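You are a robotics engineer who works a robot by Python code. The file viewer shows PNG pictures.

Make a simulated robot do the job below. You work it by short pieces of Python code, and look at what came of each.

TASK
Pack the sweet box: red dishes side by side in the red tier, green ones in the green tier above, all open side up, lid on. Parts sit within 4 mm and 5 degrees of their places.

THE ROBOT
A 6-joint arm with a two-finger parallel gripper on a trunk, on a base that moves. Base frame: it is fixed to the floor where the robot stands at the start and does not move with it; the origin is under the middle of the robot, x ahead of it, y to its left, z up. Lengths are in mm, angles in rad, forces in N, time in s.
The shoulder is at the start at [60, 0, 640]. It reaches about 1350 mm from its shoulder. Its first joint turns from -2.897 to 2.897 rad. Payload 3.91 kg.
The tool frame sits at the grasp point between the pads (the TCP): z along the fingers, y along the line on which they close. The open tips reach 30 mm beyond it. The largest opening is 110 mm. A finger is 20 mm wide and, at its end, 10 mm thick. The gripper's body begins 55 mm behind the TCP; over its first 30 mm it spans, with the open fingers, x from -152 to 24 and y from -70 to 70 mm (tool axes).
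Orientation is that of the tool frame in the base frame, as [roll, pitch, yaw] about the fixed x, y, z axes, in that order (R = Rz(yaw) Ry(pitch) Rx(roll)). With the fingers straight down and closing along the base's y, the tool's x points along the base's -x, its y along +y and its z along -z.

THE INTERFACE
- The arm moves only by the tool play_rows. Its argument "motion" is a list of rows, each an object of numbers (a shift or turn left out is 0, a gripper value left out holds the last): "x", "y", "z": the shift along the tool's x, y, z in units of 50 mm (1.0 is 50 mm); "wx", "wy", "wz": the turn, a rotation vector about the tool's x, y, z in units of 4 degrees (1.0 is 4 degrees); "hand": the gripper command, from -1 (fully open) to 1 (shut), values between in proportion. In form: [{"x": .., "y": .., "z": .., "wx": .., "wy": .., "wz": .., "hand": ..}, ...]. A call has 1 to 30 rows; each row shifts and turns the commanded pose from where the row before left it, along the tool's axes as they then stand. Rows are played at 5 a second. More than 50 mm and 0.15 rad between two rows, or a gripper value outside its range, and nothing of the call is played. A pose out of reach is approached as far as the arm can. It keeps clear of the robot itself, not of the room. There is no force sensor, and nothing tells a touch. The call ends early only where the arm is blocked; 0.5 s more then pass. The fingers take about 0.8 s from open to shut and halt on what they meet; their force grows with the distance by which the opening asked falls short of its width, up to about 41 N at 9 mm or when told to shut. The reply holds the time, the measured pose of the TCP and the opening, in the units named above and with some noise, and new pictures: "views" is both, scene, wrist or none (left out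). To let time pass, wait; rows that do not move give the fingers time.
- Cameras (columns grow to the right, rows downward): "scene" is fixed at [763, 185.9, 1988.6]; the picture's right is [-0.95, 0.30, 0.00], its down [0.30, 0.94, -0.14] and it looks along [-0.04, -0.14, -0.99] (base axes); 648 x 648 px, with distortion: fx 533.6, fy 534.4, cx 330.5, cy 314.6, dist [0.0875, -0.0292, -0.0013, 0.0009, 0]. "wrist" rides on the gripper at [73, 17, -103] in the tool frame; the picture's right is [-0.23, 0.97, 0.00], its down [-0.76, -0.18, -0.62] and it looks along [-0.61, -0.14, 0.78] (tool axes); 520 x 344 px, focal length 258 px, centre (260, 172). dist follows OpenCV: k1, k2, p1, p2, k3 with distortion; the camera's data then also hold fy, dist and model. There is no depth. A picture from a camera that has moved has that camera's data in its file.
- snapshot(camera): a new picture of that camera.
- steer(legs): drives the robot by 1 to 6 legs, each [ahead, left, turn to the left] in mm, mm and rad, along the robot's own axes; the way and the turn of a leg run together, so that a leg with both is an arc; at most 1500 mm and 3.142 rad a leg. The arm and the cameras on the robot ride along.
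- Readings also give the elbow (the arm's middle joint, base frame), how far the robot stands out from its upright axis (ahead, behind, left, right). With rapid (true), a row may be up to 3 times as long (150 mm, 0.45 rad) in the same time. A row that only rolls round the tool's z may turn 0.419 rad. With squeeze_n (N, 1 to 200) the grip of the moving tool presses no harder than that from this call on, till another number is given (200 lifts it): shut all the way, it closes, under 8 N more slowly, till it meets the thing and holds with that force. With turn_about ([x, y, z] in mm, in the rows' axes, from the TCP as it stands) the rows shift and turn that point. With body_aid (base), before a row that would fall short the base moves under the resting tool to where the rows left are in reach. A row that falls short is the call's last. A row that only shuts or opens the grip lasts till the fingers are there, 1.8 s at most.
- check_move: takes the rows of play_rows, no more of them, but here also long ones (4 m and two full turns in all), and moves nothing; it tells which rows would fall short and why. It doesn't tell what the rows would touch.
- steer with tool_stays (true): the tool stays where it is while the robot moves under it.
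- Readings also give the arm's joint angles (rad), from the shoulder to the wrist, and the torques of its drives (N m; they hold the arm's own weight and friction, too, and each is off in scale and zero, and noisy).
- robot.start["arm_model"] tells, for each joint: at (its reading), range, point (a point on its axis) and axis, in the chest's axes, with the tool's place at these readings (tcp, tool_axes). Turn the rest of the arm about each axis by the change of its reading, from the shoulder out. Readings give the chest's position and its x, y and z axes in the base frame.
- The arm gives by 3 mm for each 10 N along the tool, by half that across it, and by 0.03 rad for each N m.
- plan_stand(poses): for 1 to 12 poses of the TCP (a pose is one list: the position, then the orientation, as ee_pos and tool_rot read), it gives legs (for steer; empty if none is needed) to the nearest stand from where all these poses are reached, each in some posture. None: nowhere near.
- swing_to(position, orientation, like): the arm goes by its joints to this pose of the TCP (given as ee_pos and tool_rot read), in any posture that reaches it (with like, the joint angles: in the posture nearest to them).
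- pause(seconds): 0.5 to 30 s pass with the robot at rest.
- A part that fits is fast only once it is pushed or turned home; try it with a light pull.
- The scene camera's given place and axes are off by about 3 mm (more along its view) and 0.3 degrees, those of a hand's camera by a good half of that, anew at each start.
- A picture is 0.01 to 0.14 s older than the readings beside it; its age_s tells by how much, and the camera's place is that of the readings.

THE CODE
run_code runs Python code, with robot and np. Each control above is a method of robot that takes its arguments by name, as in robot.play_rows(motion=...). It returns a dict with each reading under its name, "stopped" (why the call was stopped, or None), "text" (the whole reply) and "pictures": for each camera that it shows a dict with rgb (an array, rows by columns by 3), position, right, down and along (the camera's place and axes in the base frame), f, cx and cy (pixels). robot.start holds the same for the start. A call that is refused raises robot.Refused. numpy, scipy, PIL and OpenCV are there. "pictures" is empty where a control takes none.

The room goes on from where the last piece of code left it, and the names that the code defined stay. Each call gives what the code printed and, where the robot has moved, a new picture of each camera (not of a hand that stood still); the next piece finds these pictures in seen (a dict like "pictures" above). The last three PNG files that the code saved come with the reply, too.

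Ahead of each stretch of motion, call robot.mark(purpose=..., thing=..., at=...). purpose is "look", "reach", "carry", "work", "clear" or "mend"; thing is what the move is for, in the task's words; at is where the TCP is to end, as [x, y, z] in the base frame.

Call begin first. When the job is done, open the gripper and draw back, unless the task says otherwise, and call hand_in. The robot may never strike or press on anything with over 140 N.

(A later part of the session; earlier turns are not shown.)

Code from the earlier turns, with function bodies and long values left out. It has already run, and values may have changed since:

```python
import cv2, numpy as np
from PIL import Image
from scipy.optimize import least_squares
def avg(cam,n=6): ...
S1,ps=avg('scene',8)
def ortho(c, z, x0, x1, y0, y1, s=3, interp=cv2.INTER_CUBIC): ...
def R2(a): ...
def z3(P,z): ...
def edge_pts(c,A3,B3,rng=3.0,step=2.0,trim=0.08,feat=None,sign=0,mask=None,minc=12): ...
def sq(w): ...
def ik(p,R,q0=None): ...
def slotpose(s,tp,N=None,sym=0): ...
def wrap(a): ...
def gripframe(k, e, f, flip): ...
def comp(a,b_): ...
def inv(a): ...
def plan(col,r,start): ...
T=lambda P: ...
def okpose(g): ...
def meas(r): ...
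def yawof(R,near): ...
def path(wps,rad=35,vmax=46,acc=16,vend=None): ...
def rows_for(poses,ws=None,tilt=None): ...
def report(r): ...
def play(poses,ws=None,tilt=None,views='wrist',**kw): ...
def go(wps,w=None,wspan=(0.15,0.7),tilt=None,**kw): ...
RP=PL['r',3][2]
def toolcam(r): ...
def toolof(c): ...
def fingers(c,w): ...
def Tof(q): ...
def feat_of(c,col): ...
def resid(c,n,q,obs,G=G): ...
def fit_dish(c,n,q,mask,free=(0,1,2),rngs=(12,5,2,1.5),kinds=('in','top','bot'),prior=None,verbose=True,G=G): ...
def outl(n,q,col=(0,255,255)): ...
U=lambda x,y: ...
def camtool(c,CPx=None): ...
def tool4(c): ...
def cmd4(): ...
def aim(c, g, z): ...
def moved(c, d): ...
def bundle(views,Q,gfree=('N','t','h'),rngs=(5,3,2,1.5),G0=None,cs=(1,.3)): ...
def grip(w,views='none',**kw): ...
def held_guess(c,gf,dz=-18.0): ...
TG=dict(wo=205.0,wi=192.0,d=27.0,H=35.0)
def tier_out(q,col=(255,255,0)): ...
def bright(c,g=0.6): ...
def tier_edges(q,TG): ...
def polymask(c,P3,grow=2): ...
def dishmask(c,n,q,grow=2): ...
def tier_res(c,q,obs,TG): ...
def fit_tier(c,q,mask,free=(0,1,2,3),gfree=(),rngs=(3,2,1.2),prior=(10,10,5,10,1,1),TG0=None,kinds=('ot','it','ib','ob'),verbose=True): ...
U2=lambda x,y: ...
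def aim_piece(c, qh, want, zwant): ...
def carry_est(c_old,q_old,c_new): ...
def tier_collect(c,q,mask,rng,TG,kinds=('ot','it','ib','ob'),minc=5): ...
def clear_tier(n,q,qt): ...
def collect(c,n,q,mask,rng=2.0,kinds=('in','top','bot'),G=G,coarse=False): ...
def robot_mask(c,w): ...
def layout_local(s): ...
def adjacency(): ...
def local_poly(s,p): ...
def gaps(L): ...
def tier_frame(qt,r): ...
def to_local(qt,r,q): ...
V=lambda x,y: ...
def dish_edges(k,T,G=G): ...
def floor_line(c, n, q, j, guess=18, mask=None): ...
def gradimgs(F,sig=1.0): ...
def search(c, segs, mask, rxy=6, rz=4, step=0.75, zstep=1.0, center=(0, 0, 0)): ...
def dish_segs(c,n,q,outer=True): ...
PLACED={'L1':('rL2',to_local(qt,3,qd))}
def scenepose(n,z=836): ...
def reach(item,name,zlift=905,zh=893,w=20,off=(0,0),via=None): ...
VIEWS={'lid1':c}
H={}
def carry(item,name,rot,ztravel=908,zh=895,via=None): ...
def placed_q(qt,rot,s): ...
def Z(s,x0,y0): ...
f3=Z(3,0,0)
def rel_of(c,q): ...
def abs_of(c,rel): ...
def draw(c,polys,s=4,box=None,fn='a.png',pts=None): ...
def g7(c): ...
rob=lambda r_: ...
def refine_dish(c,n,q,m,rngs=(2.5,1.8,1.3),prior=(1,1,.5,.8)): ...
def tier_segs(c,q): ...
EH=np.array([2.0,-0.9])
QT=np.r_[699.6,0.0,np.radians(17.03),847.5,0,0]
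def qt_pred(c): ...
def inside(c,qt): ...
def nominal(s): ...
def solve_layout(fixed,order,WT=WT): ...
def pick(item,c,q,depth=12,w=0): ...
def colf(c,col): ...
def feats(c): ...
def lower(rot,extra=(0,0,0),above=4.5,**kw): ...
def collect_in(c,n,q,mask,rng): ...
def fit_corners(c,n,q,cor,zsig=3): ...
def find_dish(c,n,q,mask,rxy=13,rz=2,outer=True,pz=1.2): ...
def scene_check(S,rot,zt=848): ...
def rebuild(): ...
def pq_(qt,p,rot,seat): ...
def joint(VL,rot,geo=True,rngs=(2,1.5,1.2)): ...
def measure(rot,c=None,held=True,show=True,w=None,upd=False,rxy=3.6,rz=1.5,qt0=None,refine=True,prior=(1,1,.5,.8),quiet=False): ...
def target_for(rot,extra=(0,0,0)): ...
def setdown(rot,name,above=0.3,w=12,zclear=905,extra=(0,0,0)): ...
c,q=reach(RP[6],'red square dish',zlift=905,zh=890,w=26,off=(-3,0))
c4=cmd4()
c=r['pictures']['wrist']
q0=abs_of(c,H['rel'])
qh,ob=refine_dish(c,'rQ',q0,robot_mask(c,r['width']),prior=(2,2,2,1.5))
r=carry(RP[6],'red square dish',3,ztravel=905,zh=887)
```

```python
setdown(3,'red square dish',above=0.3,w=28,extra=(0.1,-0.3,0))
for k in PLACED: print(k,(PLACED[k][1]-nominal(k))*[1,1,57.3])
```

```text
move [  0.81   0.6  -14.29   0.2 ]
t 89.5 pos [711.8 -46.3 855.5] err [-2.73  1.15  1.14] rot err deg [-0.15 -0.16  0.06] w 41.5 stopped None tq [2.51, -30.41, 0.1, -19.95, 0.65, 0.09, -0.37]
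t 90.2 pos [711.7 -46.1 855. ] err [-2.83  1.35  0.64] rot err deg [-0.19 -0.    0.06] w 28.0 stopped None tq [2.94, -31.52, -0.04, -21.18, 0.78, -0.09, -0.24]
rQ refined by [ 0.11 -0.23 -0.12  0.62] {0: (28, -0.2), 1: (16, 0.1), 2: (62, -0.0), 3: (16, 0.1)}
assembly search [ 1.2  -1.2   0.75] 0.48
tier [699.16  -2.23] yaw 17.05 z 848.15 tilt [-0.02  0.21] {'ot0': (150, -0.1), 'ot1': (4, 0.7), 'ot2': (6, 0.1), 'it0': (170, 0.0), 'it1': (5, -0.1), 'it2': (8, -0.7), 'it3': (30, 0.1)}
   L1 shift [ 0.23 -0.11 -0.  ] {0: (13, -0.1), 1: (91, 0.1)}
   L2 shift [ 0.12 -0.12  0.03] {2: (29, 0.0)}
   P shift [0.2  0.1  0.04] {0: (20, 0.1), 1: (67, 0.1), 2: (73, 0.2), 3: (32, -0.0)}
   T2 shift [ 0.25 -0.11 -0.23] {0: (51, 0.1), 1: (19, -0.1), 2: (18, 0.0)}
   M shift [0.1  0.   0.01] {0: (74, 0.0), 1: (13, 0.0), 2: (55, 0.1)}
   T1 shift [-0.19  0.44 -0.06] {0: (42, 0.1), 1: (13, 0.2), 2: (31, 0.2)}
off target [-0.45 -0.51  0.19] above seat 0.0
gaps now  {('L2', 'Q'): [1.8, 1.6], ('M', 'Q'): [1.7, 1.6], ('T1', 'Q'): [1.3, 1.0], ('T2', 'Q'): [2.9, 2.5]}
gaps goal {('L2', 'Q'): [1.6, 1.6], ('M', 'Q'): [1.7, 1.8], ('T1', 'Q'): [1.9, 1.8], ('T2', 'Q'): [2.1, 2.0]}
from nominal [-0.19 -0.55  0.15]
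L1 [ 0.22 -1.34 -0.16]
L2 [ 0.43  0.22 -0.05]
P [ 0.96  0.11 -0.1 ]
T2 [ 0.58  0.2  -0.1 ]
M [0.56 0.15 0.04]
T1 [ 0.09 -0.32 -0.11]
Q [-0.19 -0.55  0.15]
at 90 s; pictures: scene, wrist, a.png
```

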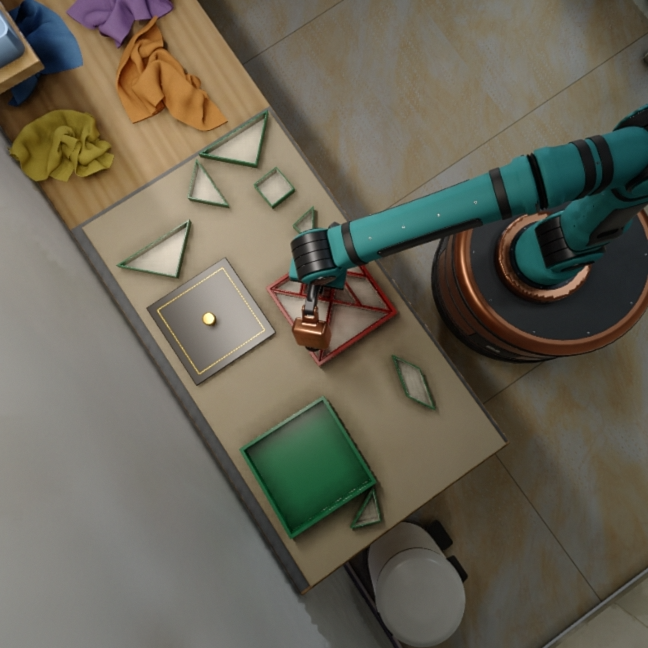

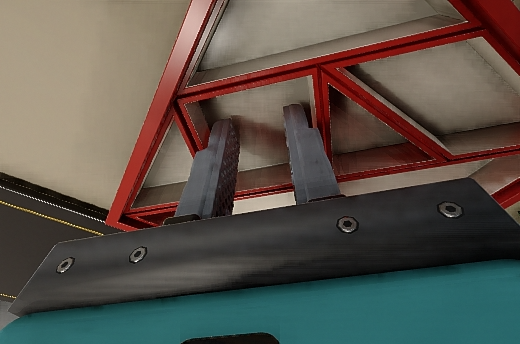

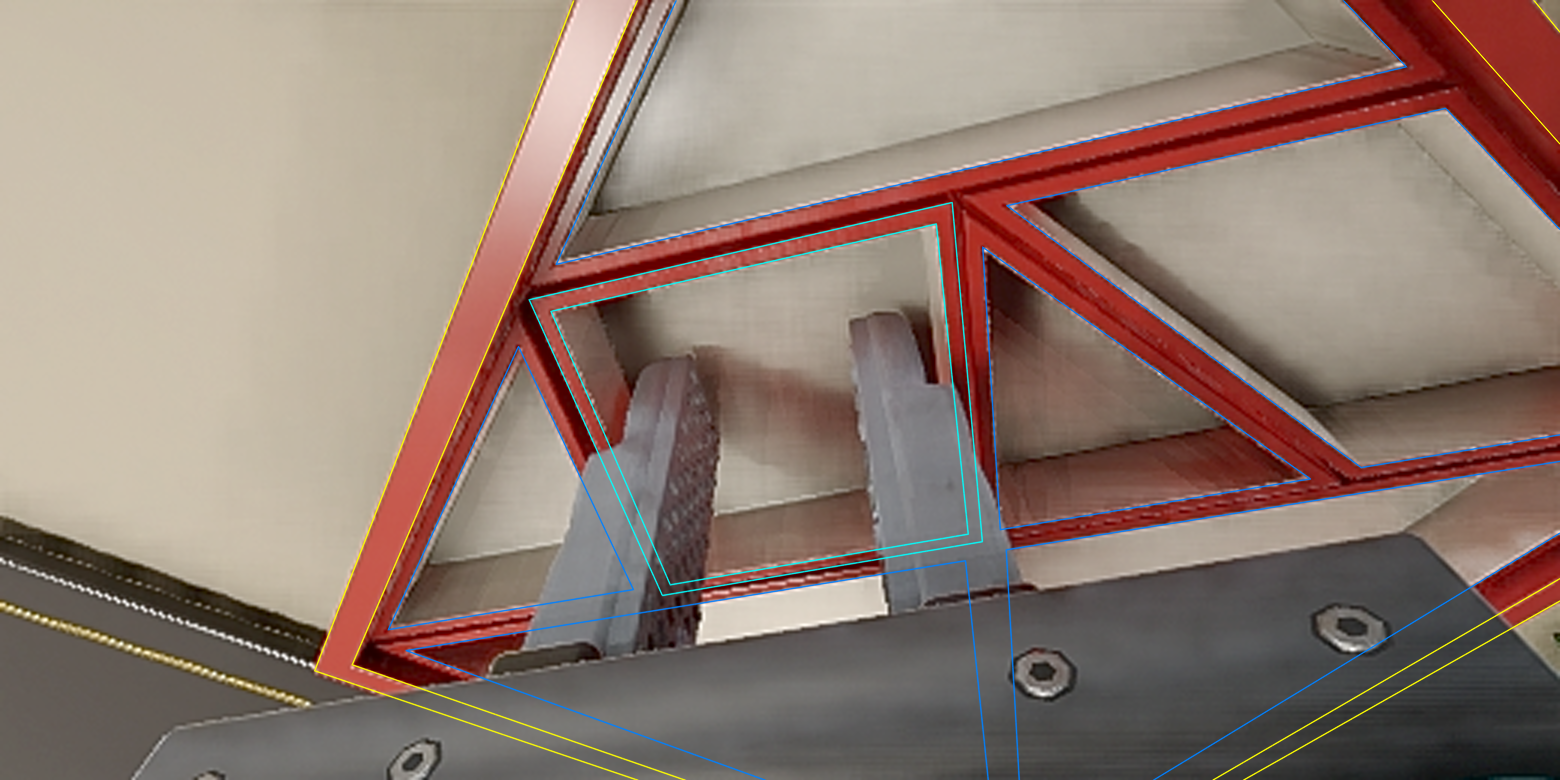

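```python
RED_PLACED=dict(PLACED); QT_RED=QT.copy()
TGg={**TG,'col':'g'}
def tier_find(c,q,m,Tg,rxy=8,rz=6,**kw):
    global TG
    old=TG; TG=Tg
    try:
        segs=tier_segs(c,q)+[(A_,B_,feats(c)['rgb'],0,8) for (k,j),(A_,B_) in tier_edges(q,Tg).items() if k=='ib']
        d,sc=search(c,segs,m,rxy,rz,.8,1.0)
    finally: TG=old
    print('search',d,sc); return fit_tier(c,np.array(q)+[d[0],d[1],0,d[2],0,0],m,TG0=Tg,**kw)
outs=[]
for key,w_ in (('gt1',18),('lid1',20),('gt2',17)):
    c=VIEWS[key]; m=robot_mask(c,w_)
    q,ob,Tg=tier_find(c,np.array([853,314,np.radians(14.4),850,0,0]),m,TGg,gfree=('H',),rngs=(2.5,2,1.2))
    T=Tof(q); outs.append(draw(bright(c,.6),tier_out(q)+[(T(z3(sq(TG['wo']),-Tg['H'])),(255,0,255))],3,(0,0,520,200),None))
Image.fromarray(np.vstack(outs)).save('a.png')
```

```text
search [-1.6  1.6  0. ] 0.6147837191123077
tier xy [848.43 320.41] yaw 14.51 z 855.85 tilt [0. 0.] {'H': 36.0} {'ot0': (56, -0.16), 'ot3': (154, -0.09), 'it0': (82, 0.24), 'it3': (121, 1.06), 'ib0': (96, -0.12)}
search [-3.2  2.4  0. ] 0.5595610055912688
tier xy [849.95 316.62] yaw 14.67 z 850.67 tilt [0. 0.] {'H': 36.66} {'ot0': (126, -0.07), 'ot3': (53, 0.06), 'it0': (106, 0.06), 'it3': (43, 0.06), 'ib3': (55, -0.07), 'ob0': (83, 0.05)}
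search [-0.8 -1.6 -2. ] 0.6179633324038959
tier xy [850.38 316.98] yaw 14.80 z 856.48 tilt [0. 0.] {'H': 35.46} {'ot1': (79, -0.02), 'ot2': (44, 0.09), 'it1': (44, -0.07), 'it2': (31, 0.14), 'ob2': (46, 0.17)}
at 90 s; pictures: a.png
```

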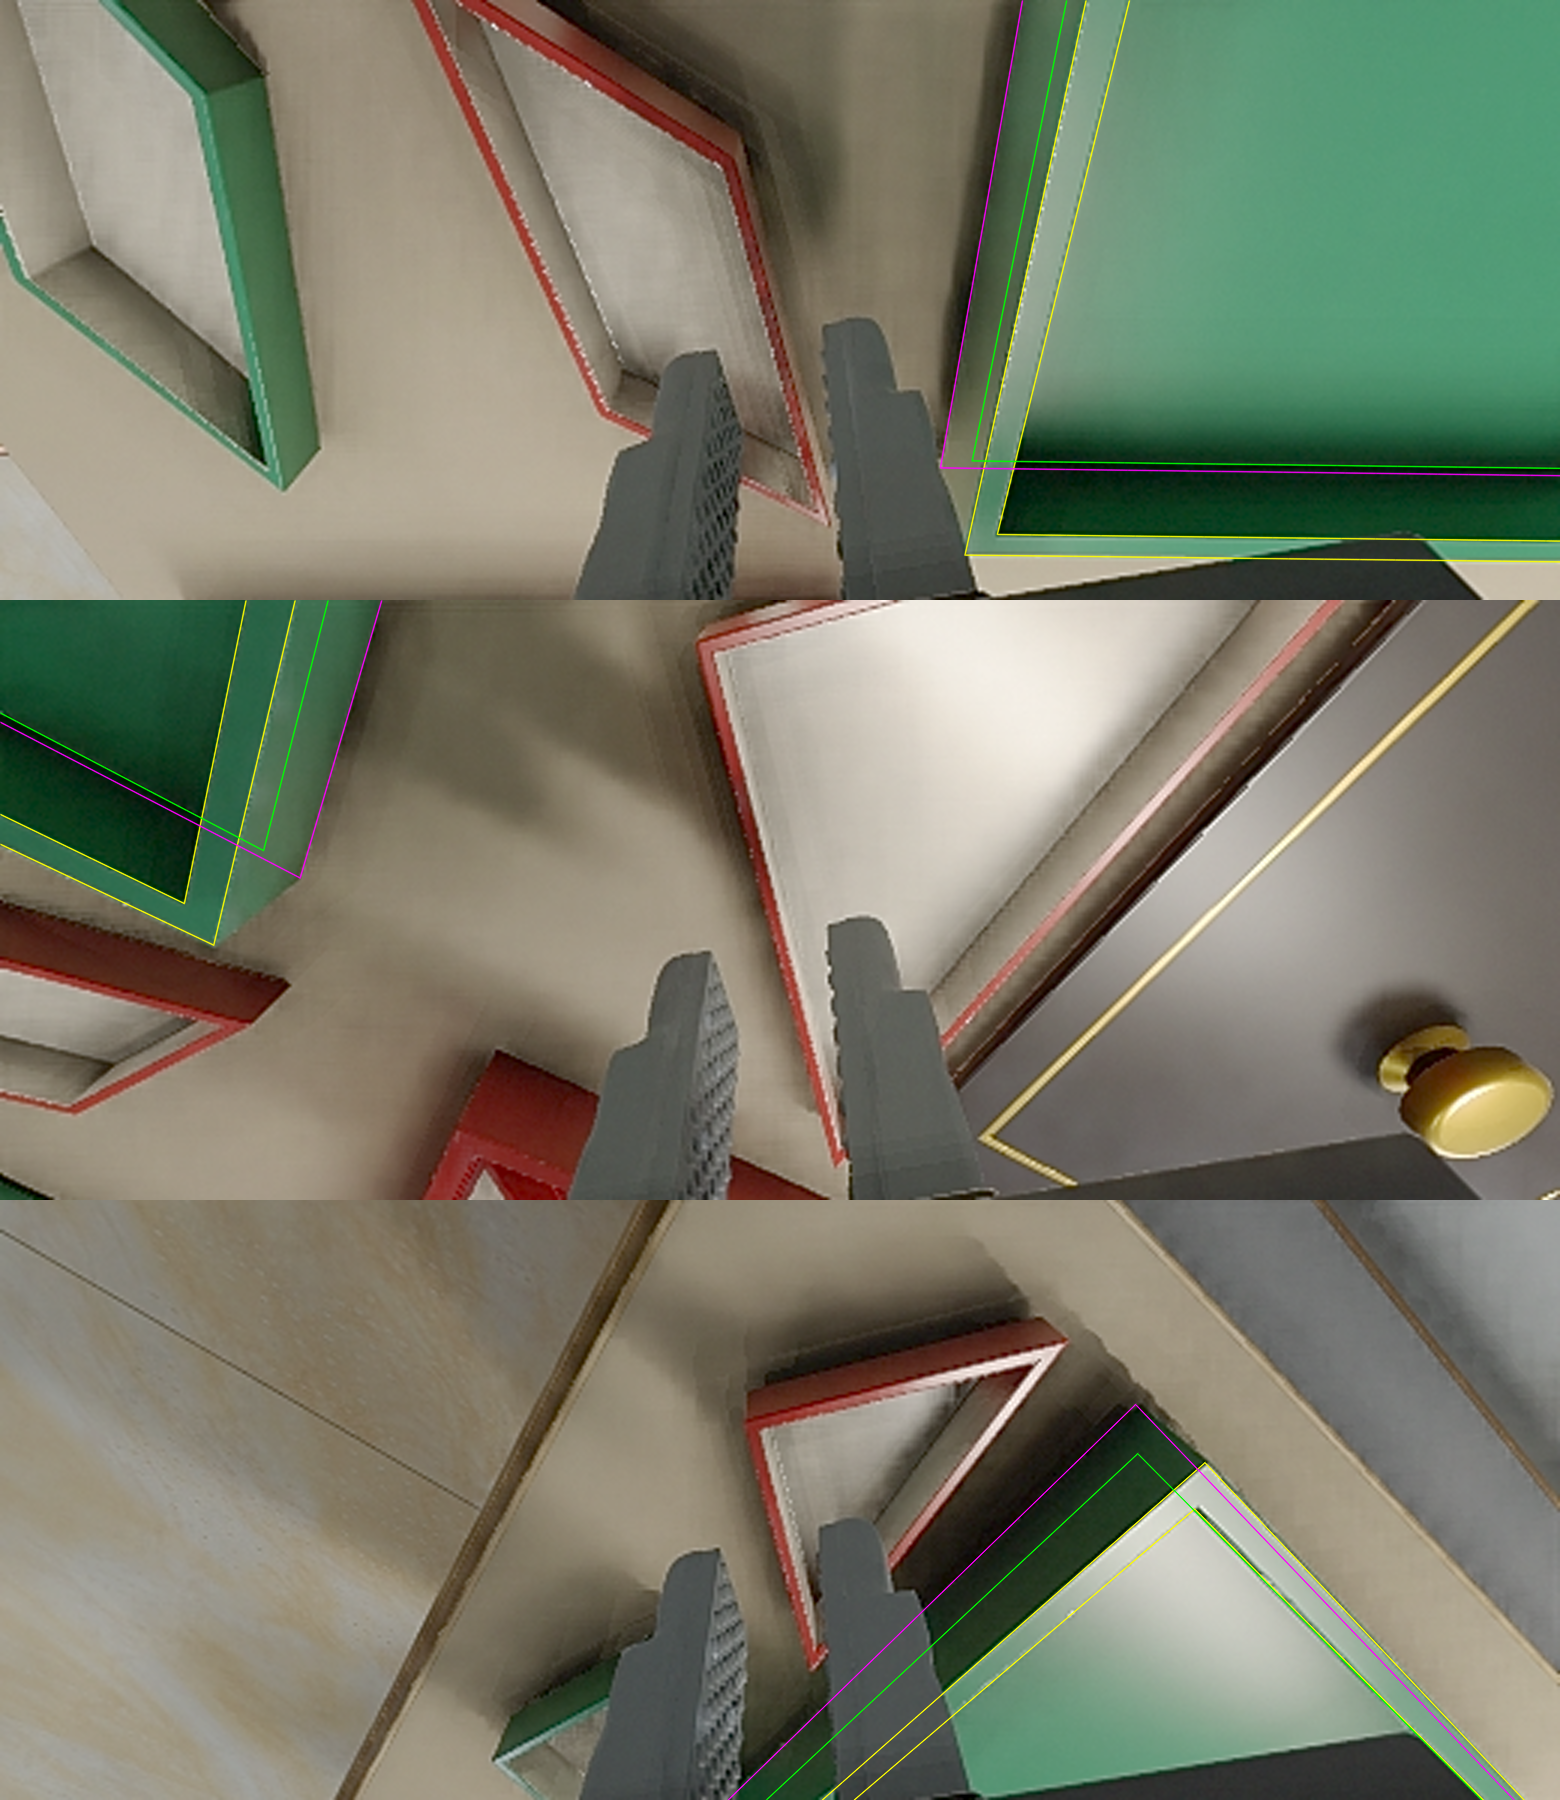

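```python
GT0=np.r_[850.5,313.0,np.radians(14.5),852.0,0,0]
GFT=np.r_[-(TG['wo']+TG['wi'])/4,0,np.radians(270)]
g=comp(GT0[:3],GFT); c4=cmd4(); print(g,np.degrees(g[2]))
robot.mark(purpose='reach',thing='green tier',at=[float(g[0]),float(g[1]),857.0])
r=go([(c4[0],c4[1],918,c4[3]),(g[0],g[1],918,g[2]),(g[0],g[1],904,g[2])],w=24,wspan=(.35,.8),rad=[22,10])
c=avg('wrist',2)[0]; m=robot_mask(c,r['width'])
q,ob,Tg=tier_find(c,GT0+np.r_[R2(g[2])@EH,0,0,0,0],m,TGg,rxy=6,rz=4,rngs=(2.5,2,1.2))
draw(bright(c,.6),tier_out(q)+[(Tof(q)(z3(sq(TG['wo']),-36)),(255,0,255))],3,(0,0,520,260),'a.png')
S4,_=avg('scene',6); Image.fromarray(ortho(S4,845,560,840,-140,140,4)).save('b.png')
```

```text
[754.05 288.06   4.97] 284.5
t 94.0 pos [753.1 288.1 904.8] err [-0.95  0.04  0.8 ] rot err deg [-0.14 -0.13 -0.24] w 24.8 stopped None tq [3.06, -40.63, 0.15, -21.29, 0.68, -0.12, -0.41]
search [-6. -6.  4.] 0.5681394722390755
tier xy [844.31 305.3 ] yaw 14.56 z 855.15 tilt [0. 0.] {} {'ot1': (83, -0.22), 'ot3': (62, -0.03), 'it1': (86, 0.03), 'it3': (123, -0.0), 'ib1': (35, 1.0), 'ib2': (50, -0.01)}
at 94 s; pictures: scene, wrist, a.png, b.png
```

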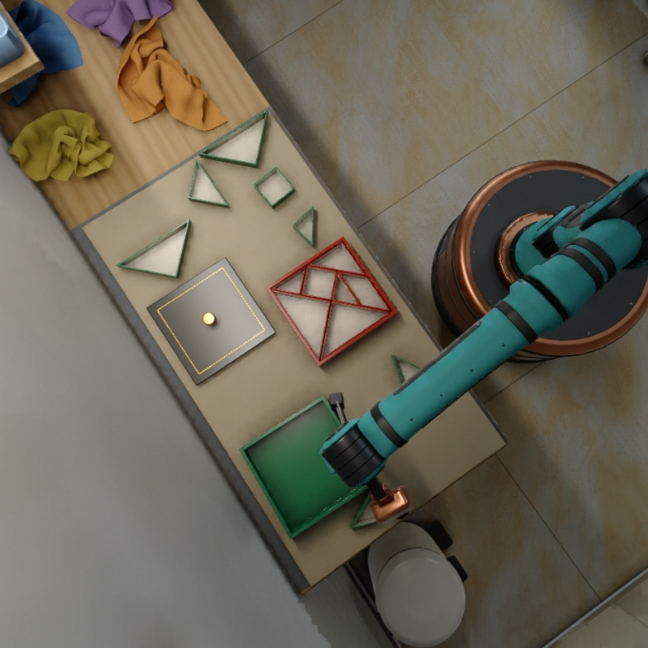

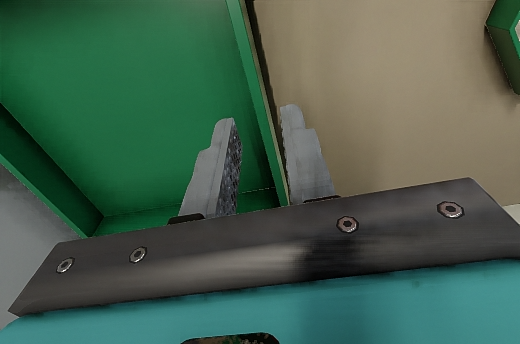

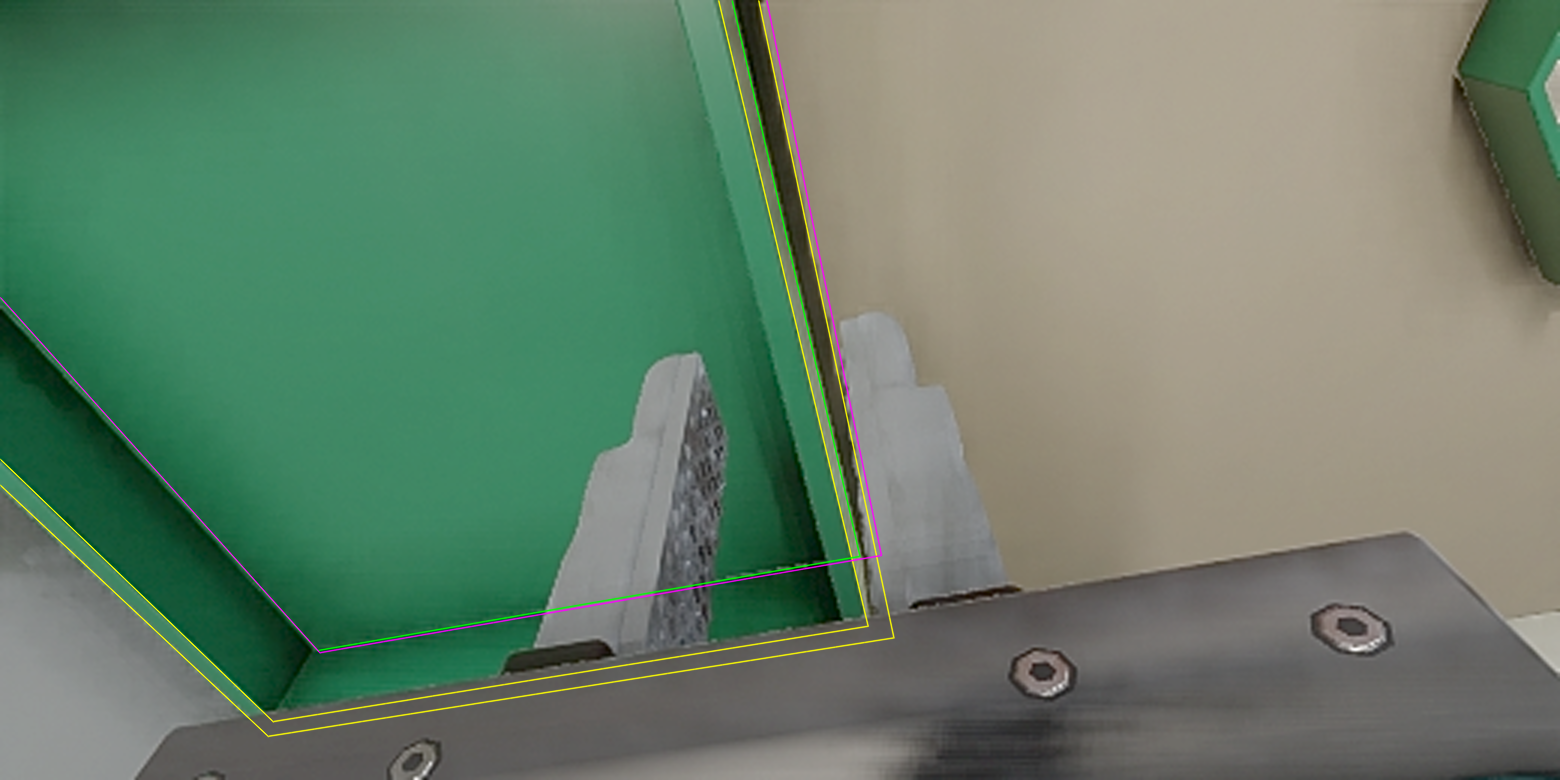

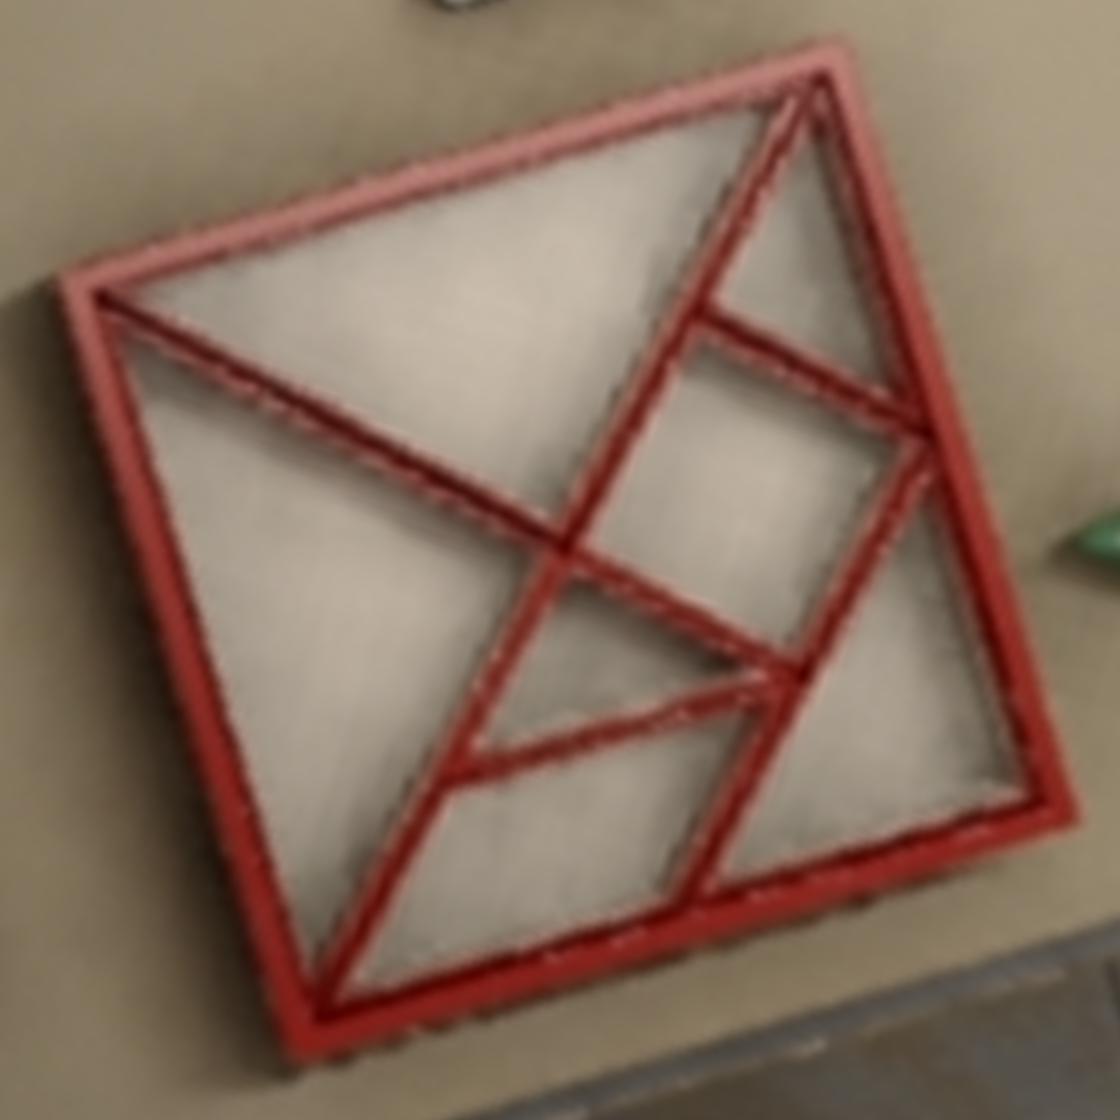

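```python
man={('it',3):np.array([f3(676,0),f3(840,618)]),('ot',3):np.array([f3(718,0),f3(866,612)]),('ib',1):np.array([f3(0,310),f3(315,648)]),('ib',2):np.array([f3(315,648),f3(825,562)]),('it',1):np.array([f3(0,462),f3(272,712)]),('ot',1):np.array([f3(0,487),f3(248,718)])}
s_=least_squares(lambda q:tier_res(c,q,man,TGg),GT0[:4]); print(s_.x,s_.fun)
qg,ob,Tg=fit_tier(c,s_.x,m,TG0=TGg,gfree=('d',),rngs=(1.5,1.2),kinds=('ot','it','ib'))
draw(bright(c,.6),tier_out(qg),3,(0,0,520,260),'a.png'); cG=c
g=comp(qg[:3],GFT); tg=aim(c,g,qg[3]+30-25); print((tg-cmd4())*[1,1,1,57.3])
```

```text
[850.17 310.95   0.26 850.14] [-0.29 -1.13  0.73  0.39  1.15 -0.79 -0.71  0.64  0.38 -2.06  0.39  0.29]
tier xy [850.13 311.24] yaw 14.66 z 849.94 tilt [0. 0.] {'d': 29.76} {'ot1': (82, -0.07), 'ot3': (135, 0.19), 'it1': (84, 0.05), 'it3': (131, -0.44), 'ib1': (94, -0.07), 'ib2': (49, 0.04)}
[  0.65  -0.84 -51.44   0.16]
at 94 s; pictures: a.png
```

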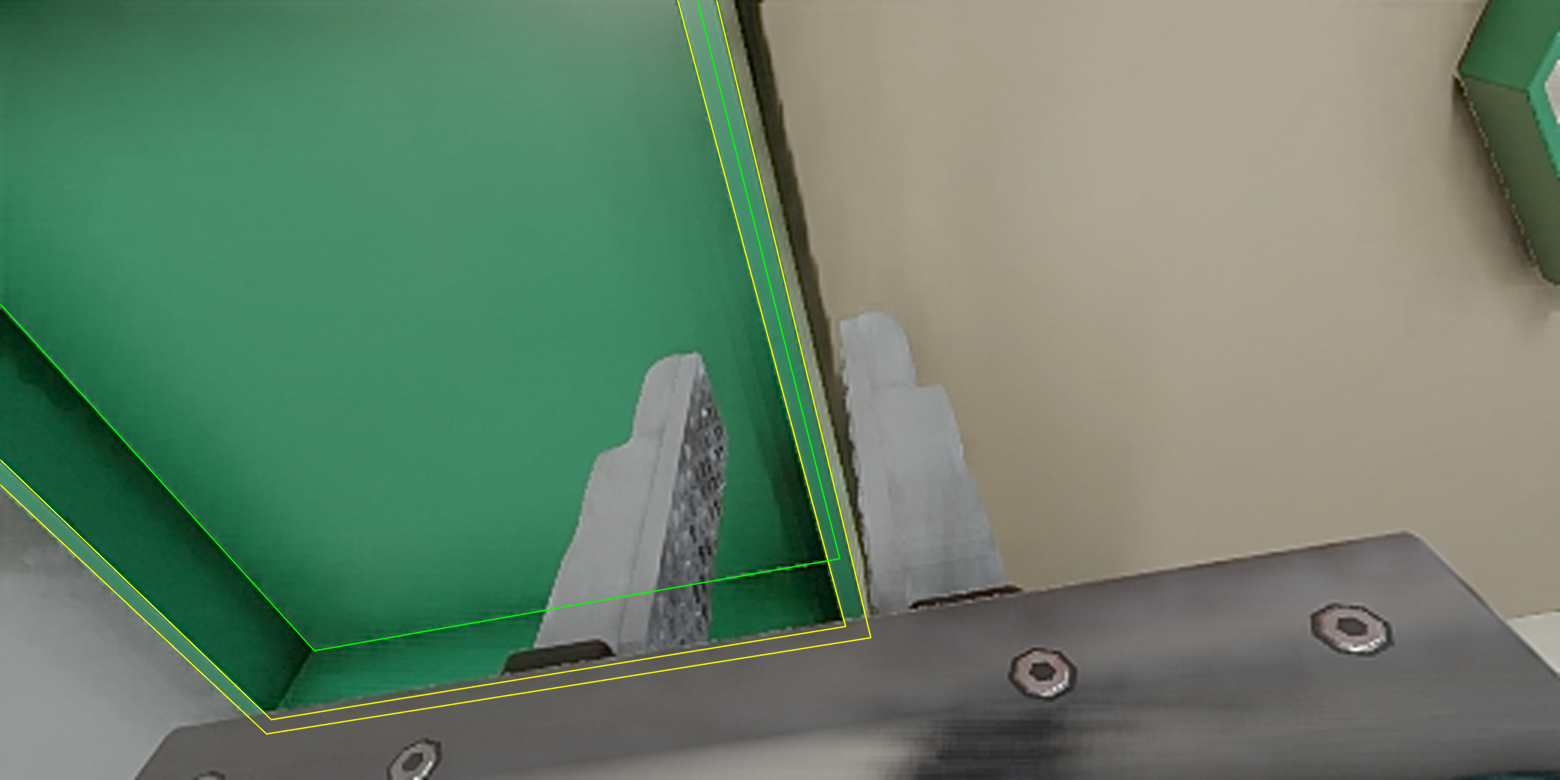

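```python
r=go([(tg[0],tg[1],tg[2]+33,tg[3]),tg],rad=8,vmax=25,acc=12)
r=grip(0,views='wrist'); cT0=avg('wrist',2)[0]; mT=robot_mask(cT0,6)
q0,ob,_=fit_tier(cT0,qg,mT,TG0=TGg,rngs=(3,2,1.2),kinds=('ot','it','ib'),prior=(3,3,1,1.5,1,1)); print('rel',rel_of(cT0,q0),inv(GFT))
o1=draw(bright(cT0,.6),tier_out(q0),3,(0,0,520,260),None)
robot.mark(purpose='carry',thing='green tier',at=[605.0,-29.0,888.0])
c4=cmd4(); r=go([(c4[0],c4[1],c4[2]+58,c4[3])],vmax=16,acc=6)
cT1=avg('wrist',2)[0]; q1=abs_of(cT1,rel_of(cT0,q0))
o2=draw(bright(cT1,.6),tier_out(q1),3,(0,0,520,260),None); Image.fromarray(np.vstack([o1,o2])).save('a.png')
```

```text
t 95.3 pos [753.3 288.8 852.7] err [-1.4   1.58  0.14] rot err deg [-0.14 -0.13 -0.41] w 24.8 stopped None tq [2.88, -40.68, -0.38, -20.87, 0.75, -0.09, -0.36]
t 96.0 pos [753.3 288.  852.8] err [-1.4   0.78  0.24] rot err deg [-0.1  -0.06 -0.06] w 6.8 stopped None tq [2.27, -40.06, 0.27, -20.42, 0.93, 0.27, -0.44]
tier xy [849.89 311.18] yaw 14.87 z 850.46 tilt [0. 0.] {} {'ot1': (32, -0.05), 'ot3': (50, 0.14), 'it1': (33, -0.3), 'it3': (40, -0.54), 'ib1': (53, 0.33)}
rel [ 2.2  99.51 -4.71 -3.41] [-0.   99.62 -4.71]
t 97.8 pos [751.6 288.4 912.3] err [-3.1   1.18  1.74] rot err deg [-0.13  0.06 -0.06] w 6.8 stopped None tq [3.28, -44.38, -0.6, -24.36, 0.52, -0.43, -0.38]
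at 98 s; pictures: scene, wrist, a.png
```

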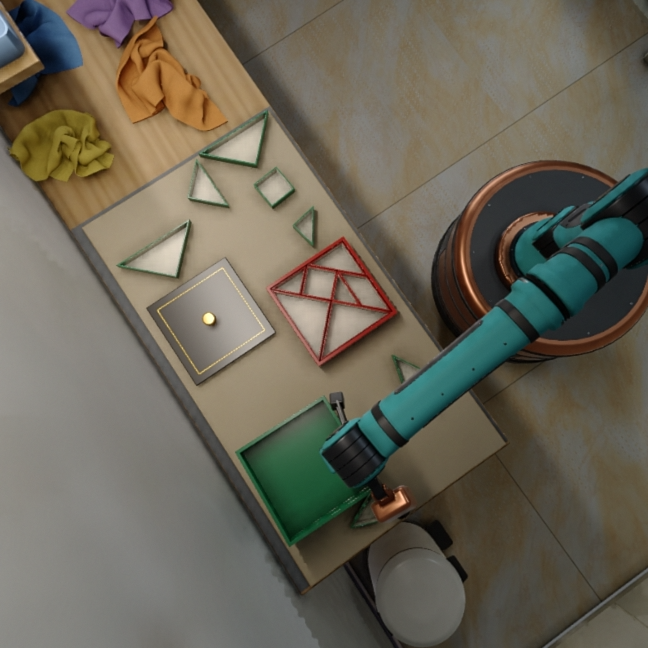

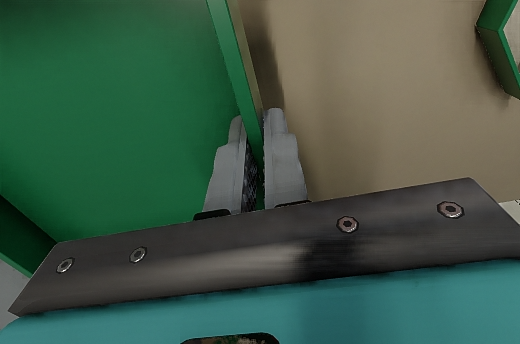

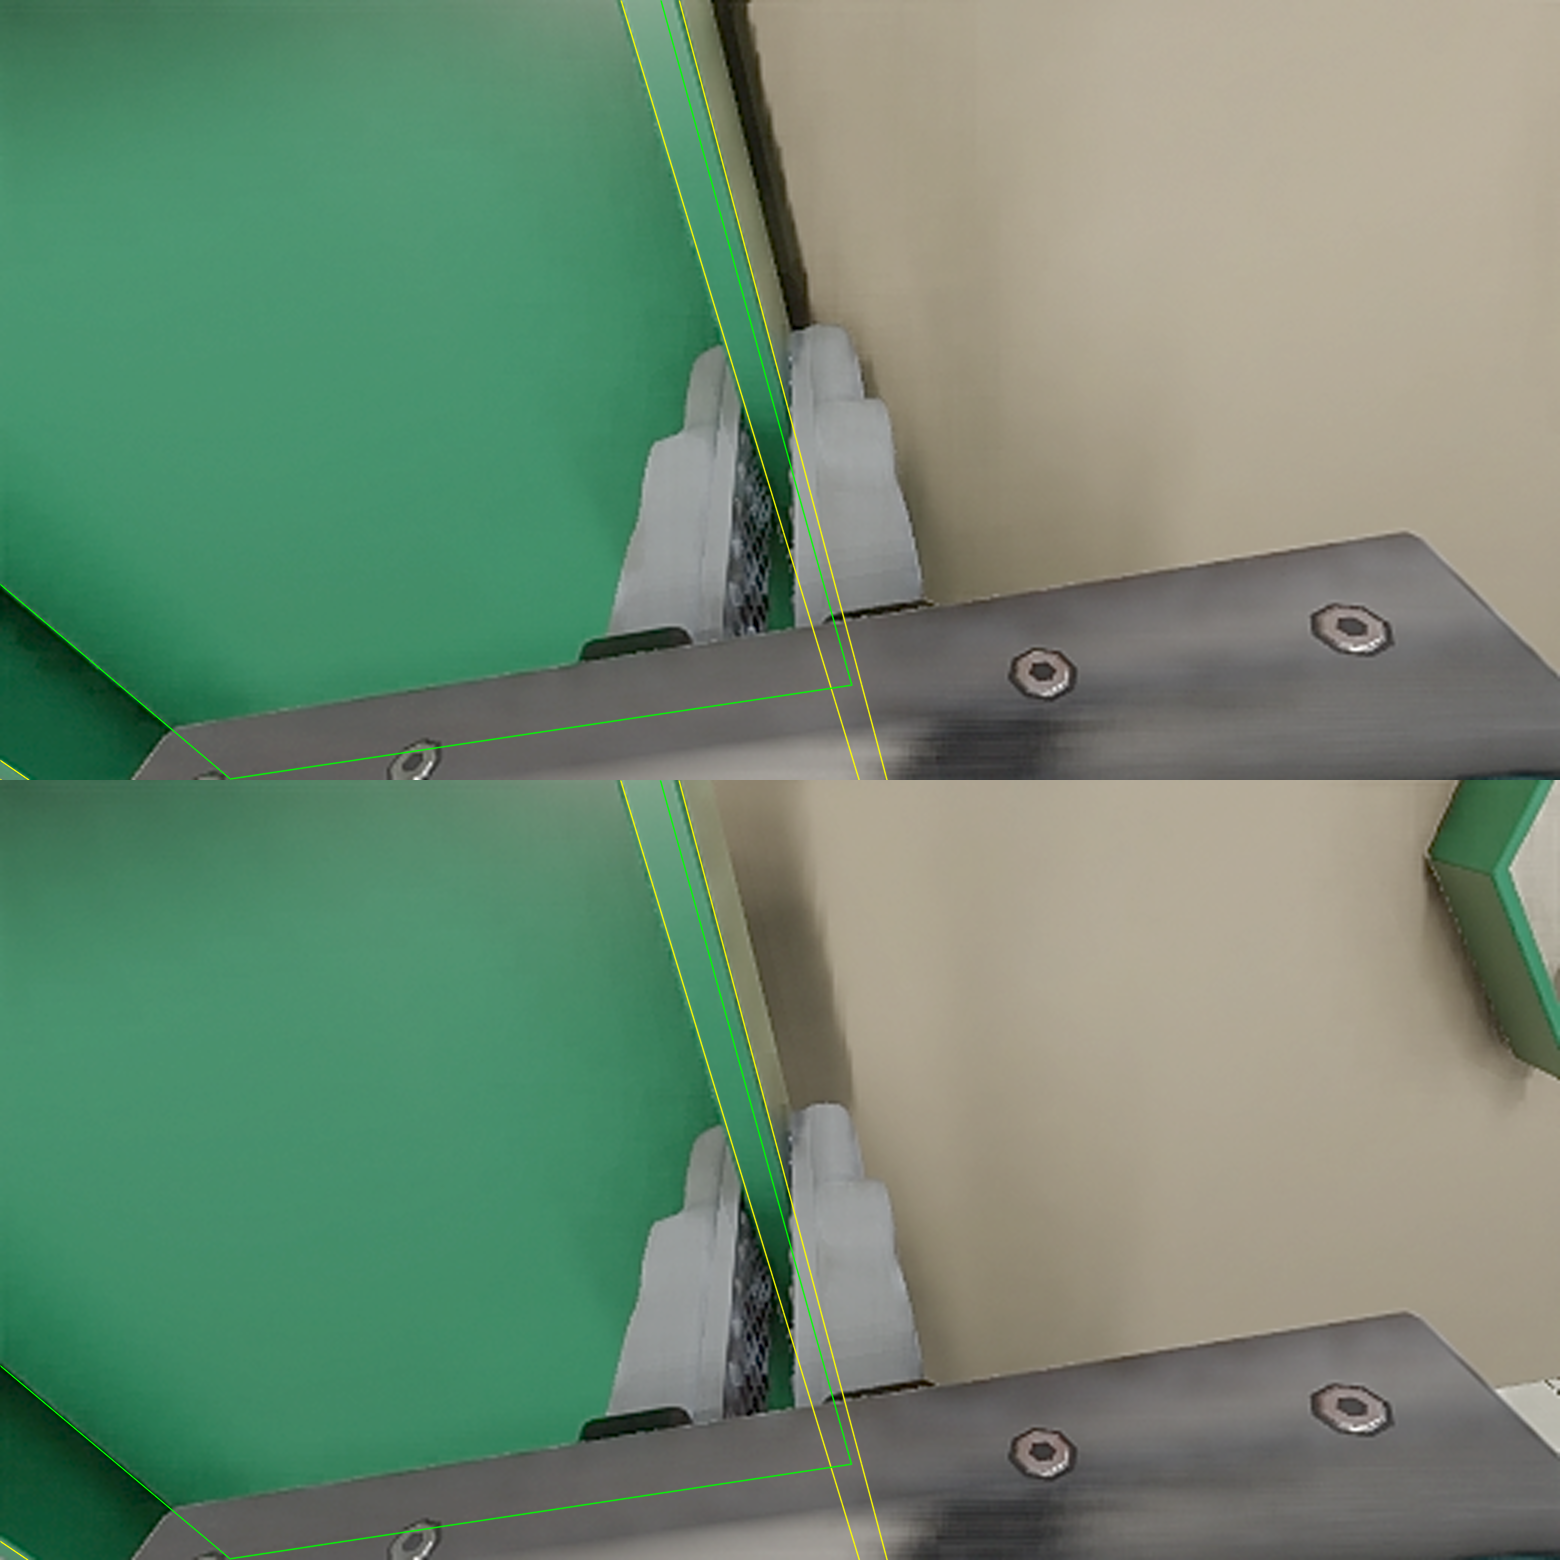

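```python
relT=rel_of(cT0,q0); relT[0]=1.8; relT[2]=np.radians(-270)
def scene_tier(S,q,col,mask=None,free=(0,1,2),rngs=(1.6,1.2,1.2),kinds=('ot',),dw=0):
    Tg={**TG,'col':col,'wo':TG['wo']+dw}; q=np.r_[q[:4],0,0]; F=-colf(S,col); free=list(free); sc=np.array([1,1,.01,1,.01,.01])[free]
    for rg in rngs:
        E=tier_edges(q,Tg); ob={}
        for j in range(4):
            A_,B_=E['ot',j]; d=B_-A_; outn=np.array([d[1],-d[0],0])/np.linalg.norm(d); vis=(S['position']-A_)@outn>0
            key=('ob',j) if vis else ('ot',j)
            uv,_=edge_pts(S,*E[key],rng=rg,step=1.5,feat=F,sign=1,mask=mask,minc=5)
            if len(uv)>5: ob[key]=uv
        def res(x):
            qq=q.copy(); qq[free]+=x*sc; return np.r_[rob(tier_res(S,qq,ob,Tg)),x*.02]
        s_=least_squares(res,np.zeros(len(free))); q[free]+=s_.x*sc
    print(col,q[:2],'yaw %.2f z %.1f'%(np.degrees(q[2]),q[3]),np.degrees(q[4:]),{f'{k[0]}{k[1]}':(len(v),round(float(np.median(tier_res(S,q,{k:v},Tg))),2)) for k,v in ob.items()}); return q,ob
qRs,_=scene_tier(S4,[697,3,np.radians(17),846],'r',free=(0,1,2,3)); qRs,_=scene_tier(S4,[697,3,np.radians(17),846.5],'r'); _=scene_tier(S1,[697,3,np.radians(17),846.5],'r')
_=scene_tier(S1,[854,313,np.radians(14.4),850],'g',free=(0,1,2,3))
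want=np.r_[QT[:2]+R2(np.radians(287))@EH,QT[2]]; gt=comp(want,inv(relT[:3])); c4=cmd4()
tg=np.r_[gt[:2]+[1.0,-0.3],895.0,c4[3]+wrap(gt[2]-c4[3])]; print(tg,np.degrees(tg[3]))
r=go([(tg[0],tg[1],c4[2],tg[3]),tg],rad=12,vmax=36,acc=8)
cT2=avg('wrist',3)[0]; S5,_=avg('scene',6); q2=abs_of(cT2,relT); print(q2,np.degrees(q2[2]))
draw(bright(cT2,.6),tier_out(q2)[:2]+tier_out(qt_pred(cT2),(0,255,255))[:1],3,(0,0,520,260),'a.png')
Image.fromarray(ortho(S5,893,560,840,-140,140,4)).save('b.png')
```

```text
r [701.75   4.44] yaw 16.72 z 853.5 [0. 0.] {'ob1': (61, 0.02), 'ot3': (62, 0.03)}
r [701.05   4.22] yaw 16.77 z 846.5 [0. 0.] {'ob1': (61, 0.3), 'ot3': (62, 0.3)}
r [701.18   4.32] yaw 16.80 z 846.5 [0. 0.] {'ob1': (61, 0.3), 'ot3': (62, 0.3)}
g [853.87 312.59] yaw 14.28 z 852.8 [0. 0.] {'ot0': (66, 0.05), 'ot1': (69, -0.07), 'ot2': (68, 0.05), 'ob3': (65, -0.08)}
[604.65 -29.9  895.     5.01] 287.03000000000003
t 101.8 pos [601.5 -30.6 896.8] err [-3.15 -0.7   1.8 ] rot err deg [ 0.19 -0.22  0.03] w 6.8 stopped None tq [3.15, -23.14, -0.61, -23.61, 0.86, -0.4, -0.26]
[698.36  -3.7    0.3  893.63   0.     0.  ] 17.266714947479482
at 102 s; pictures: scene, wrist, a.png, b.png
```

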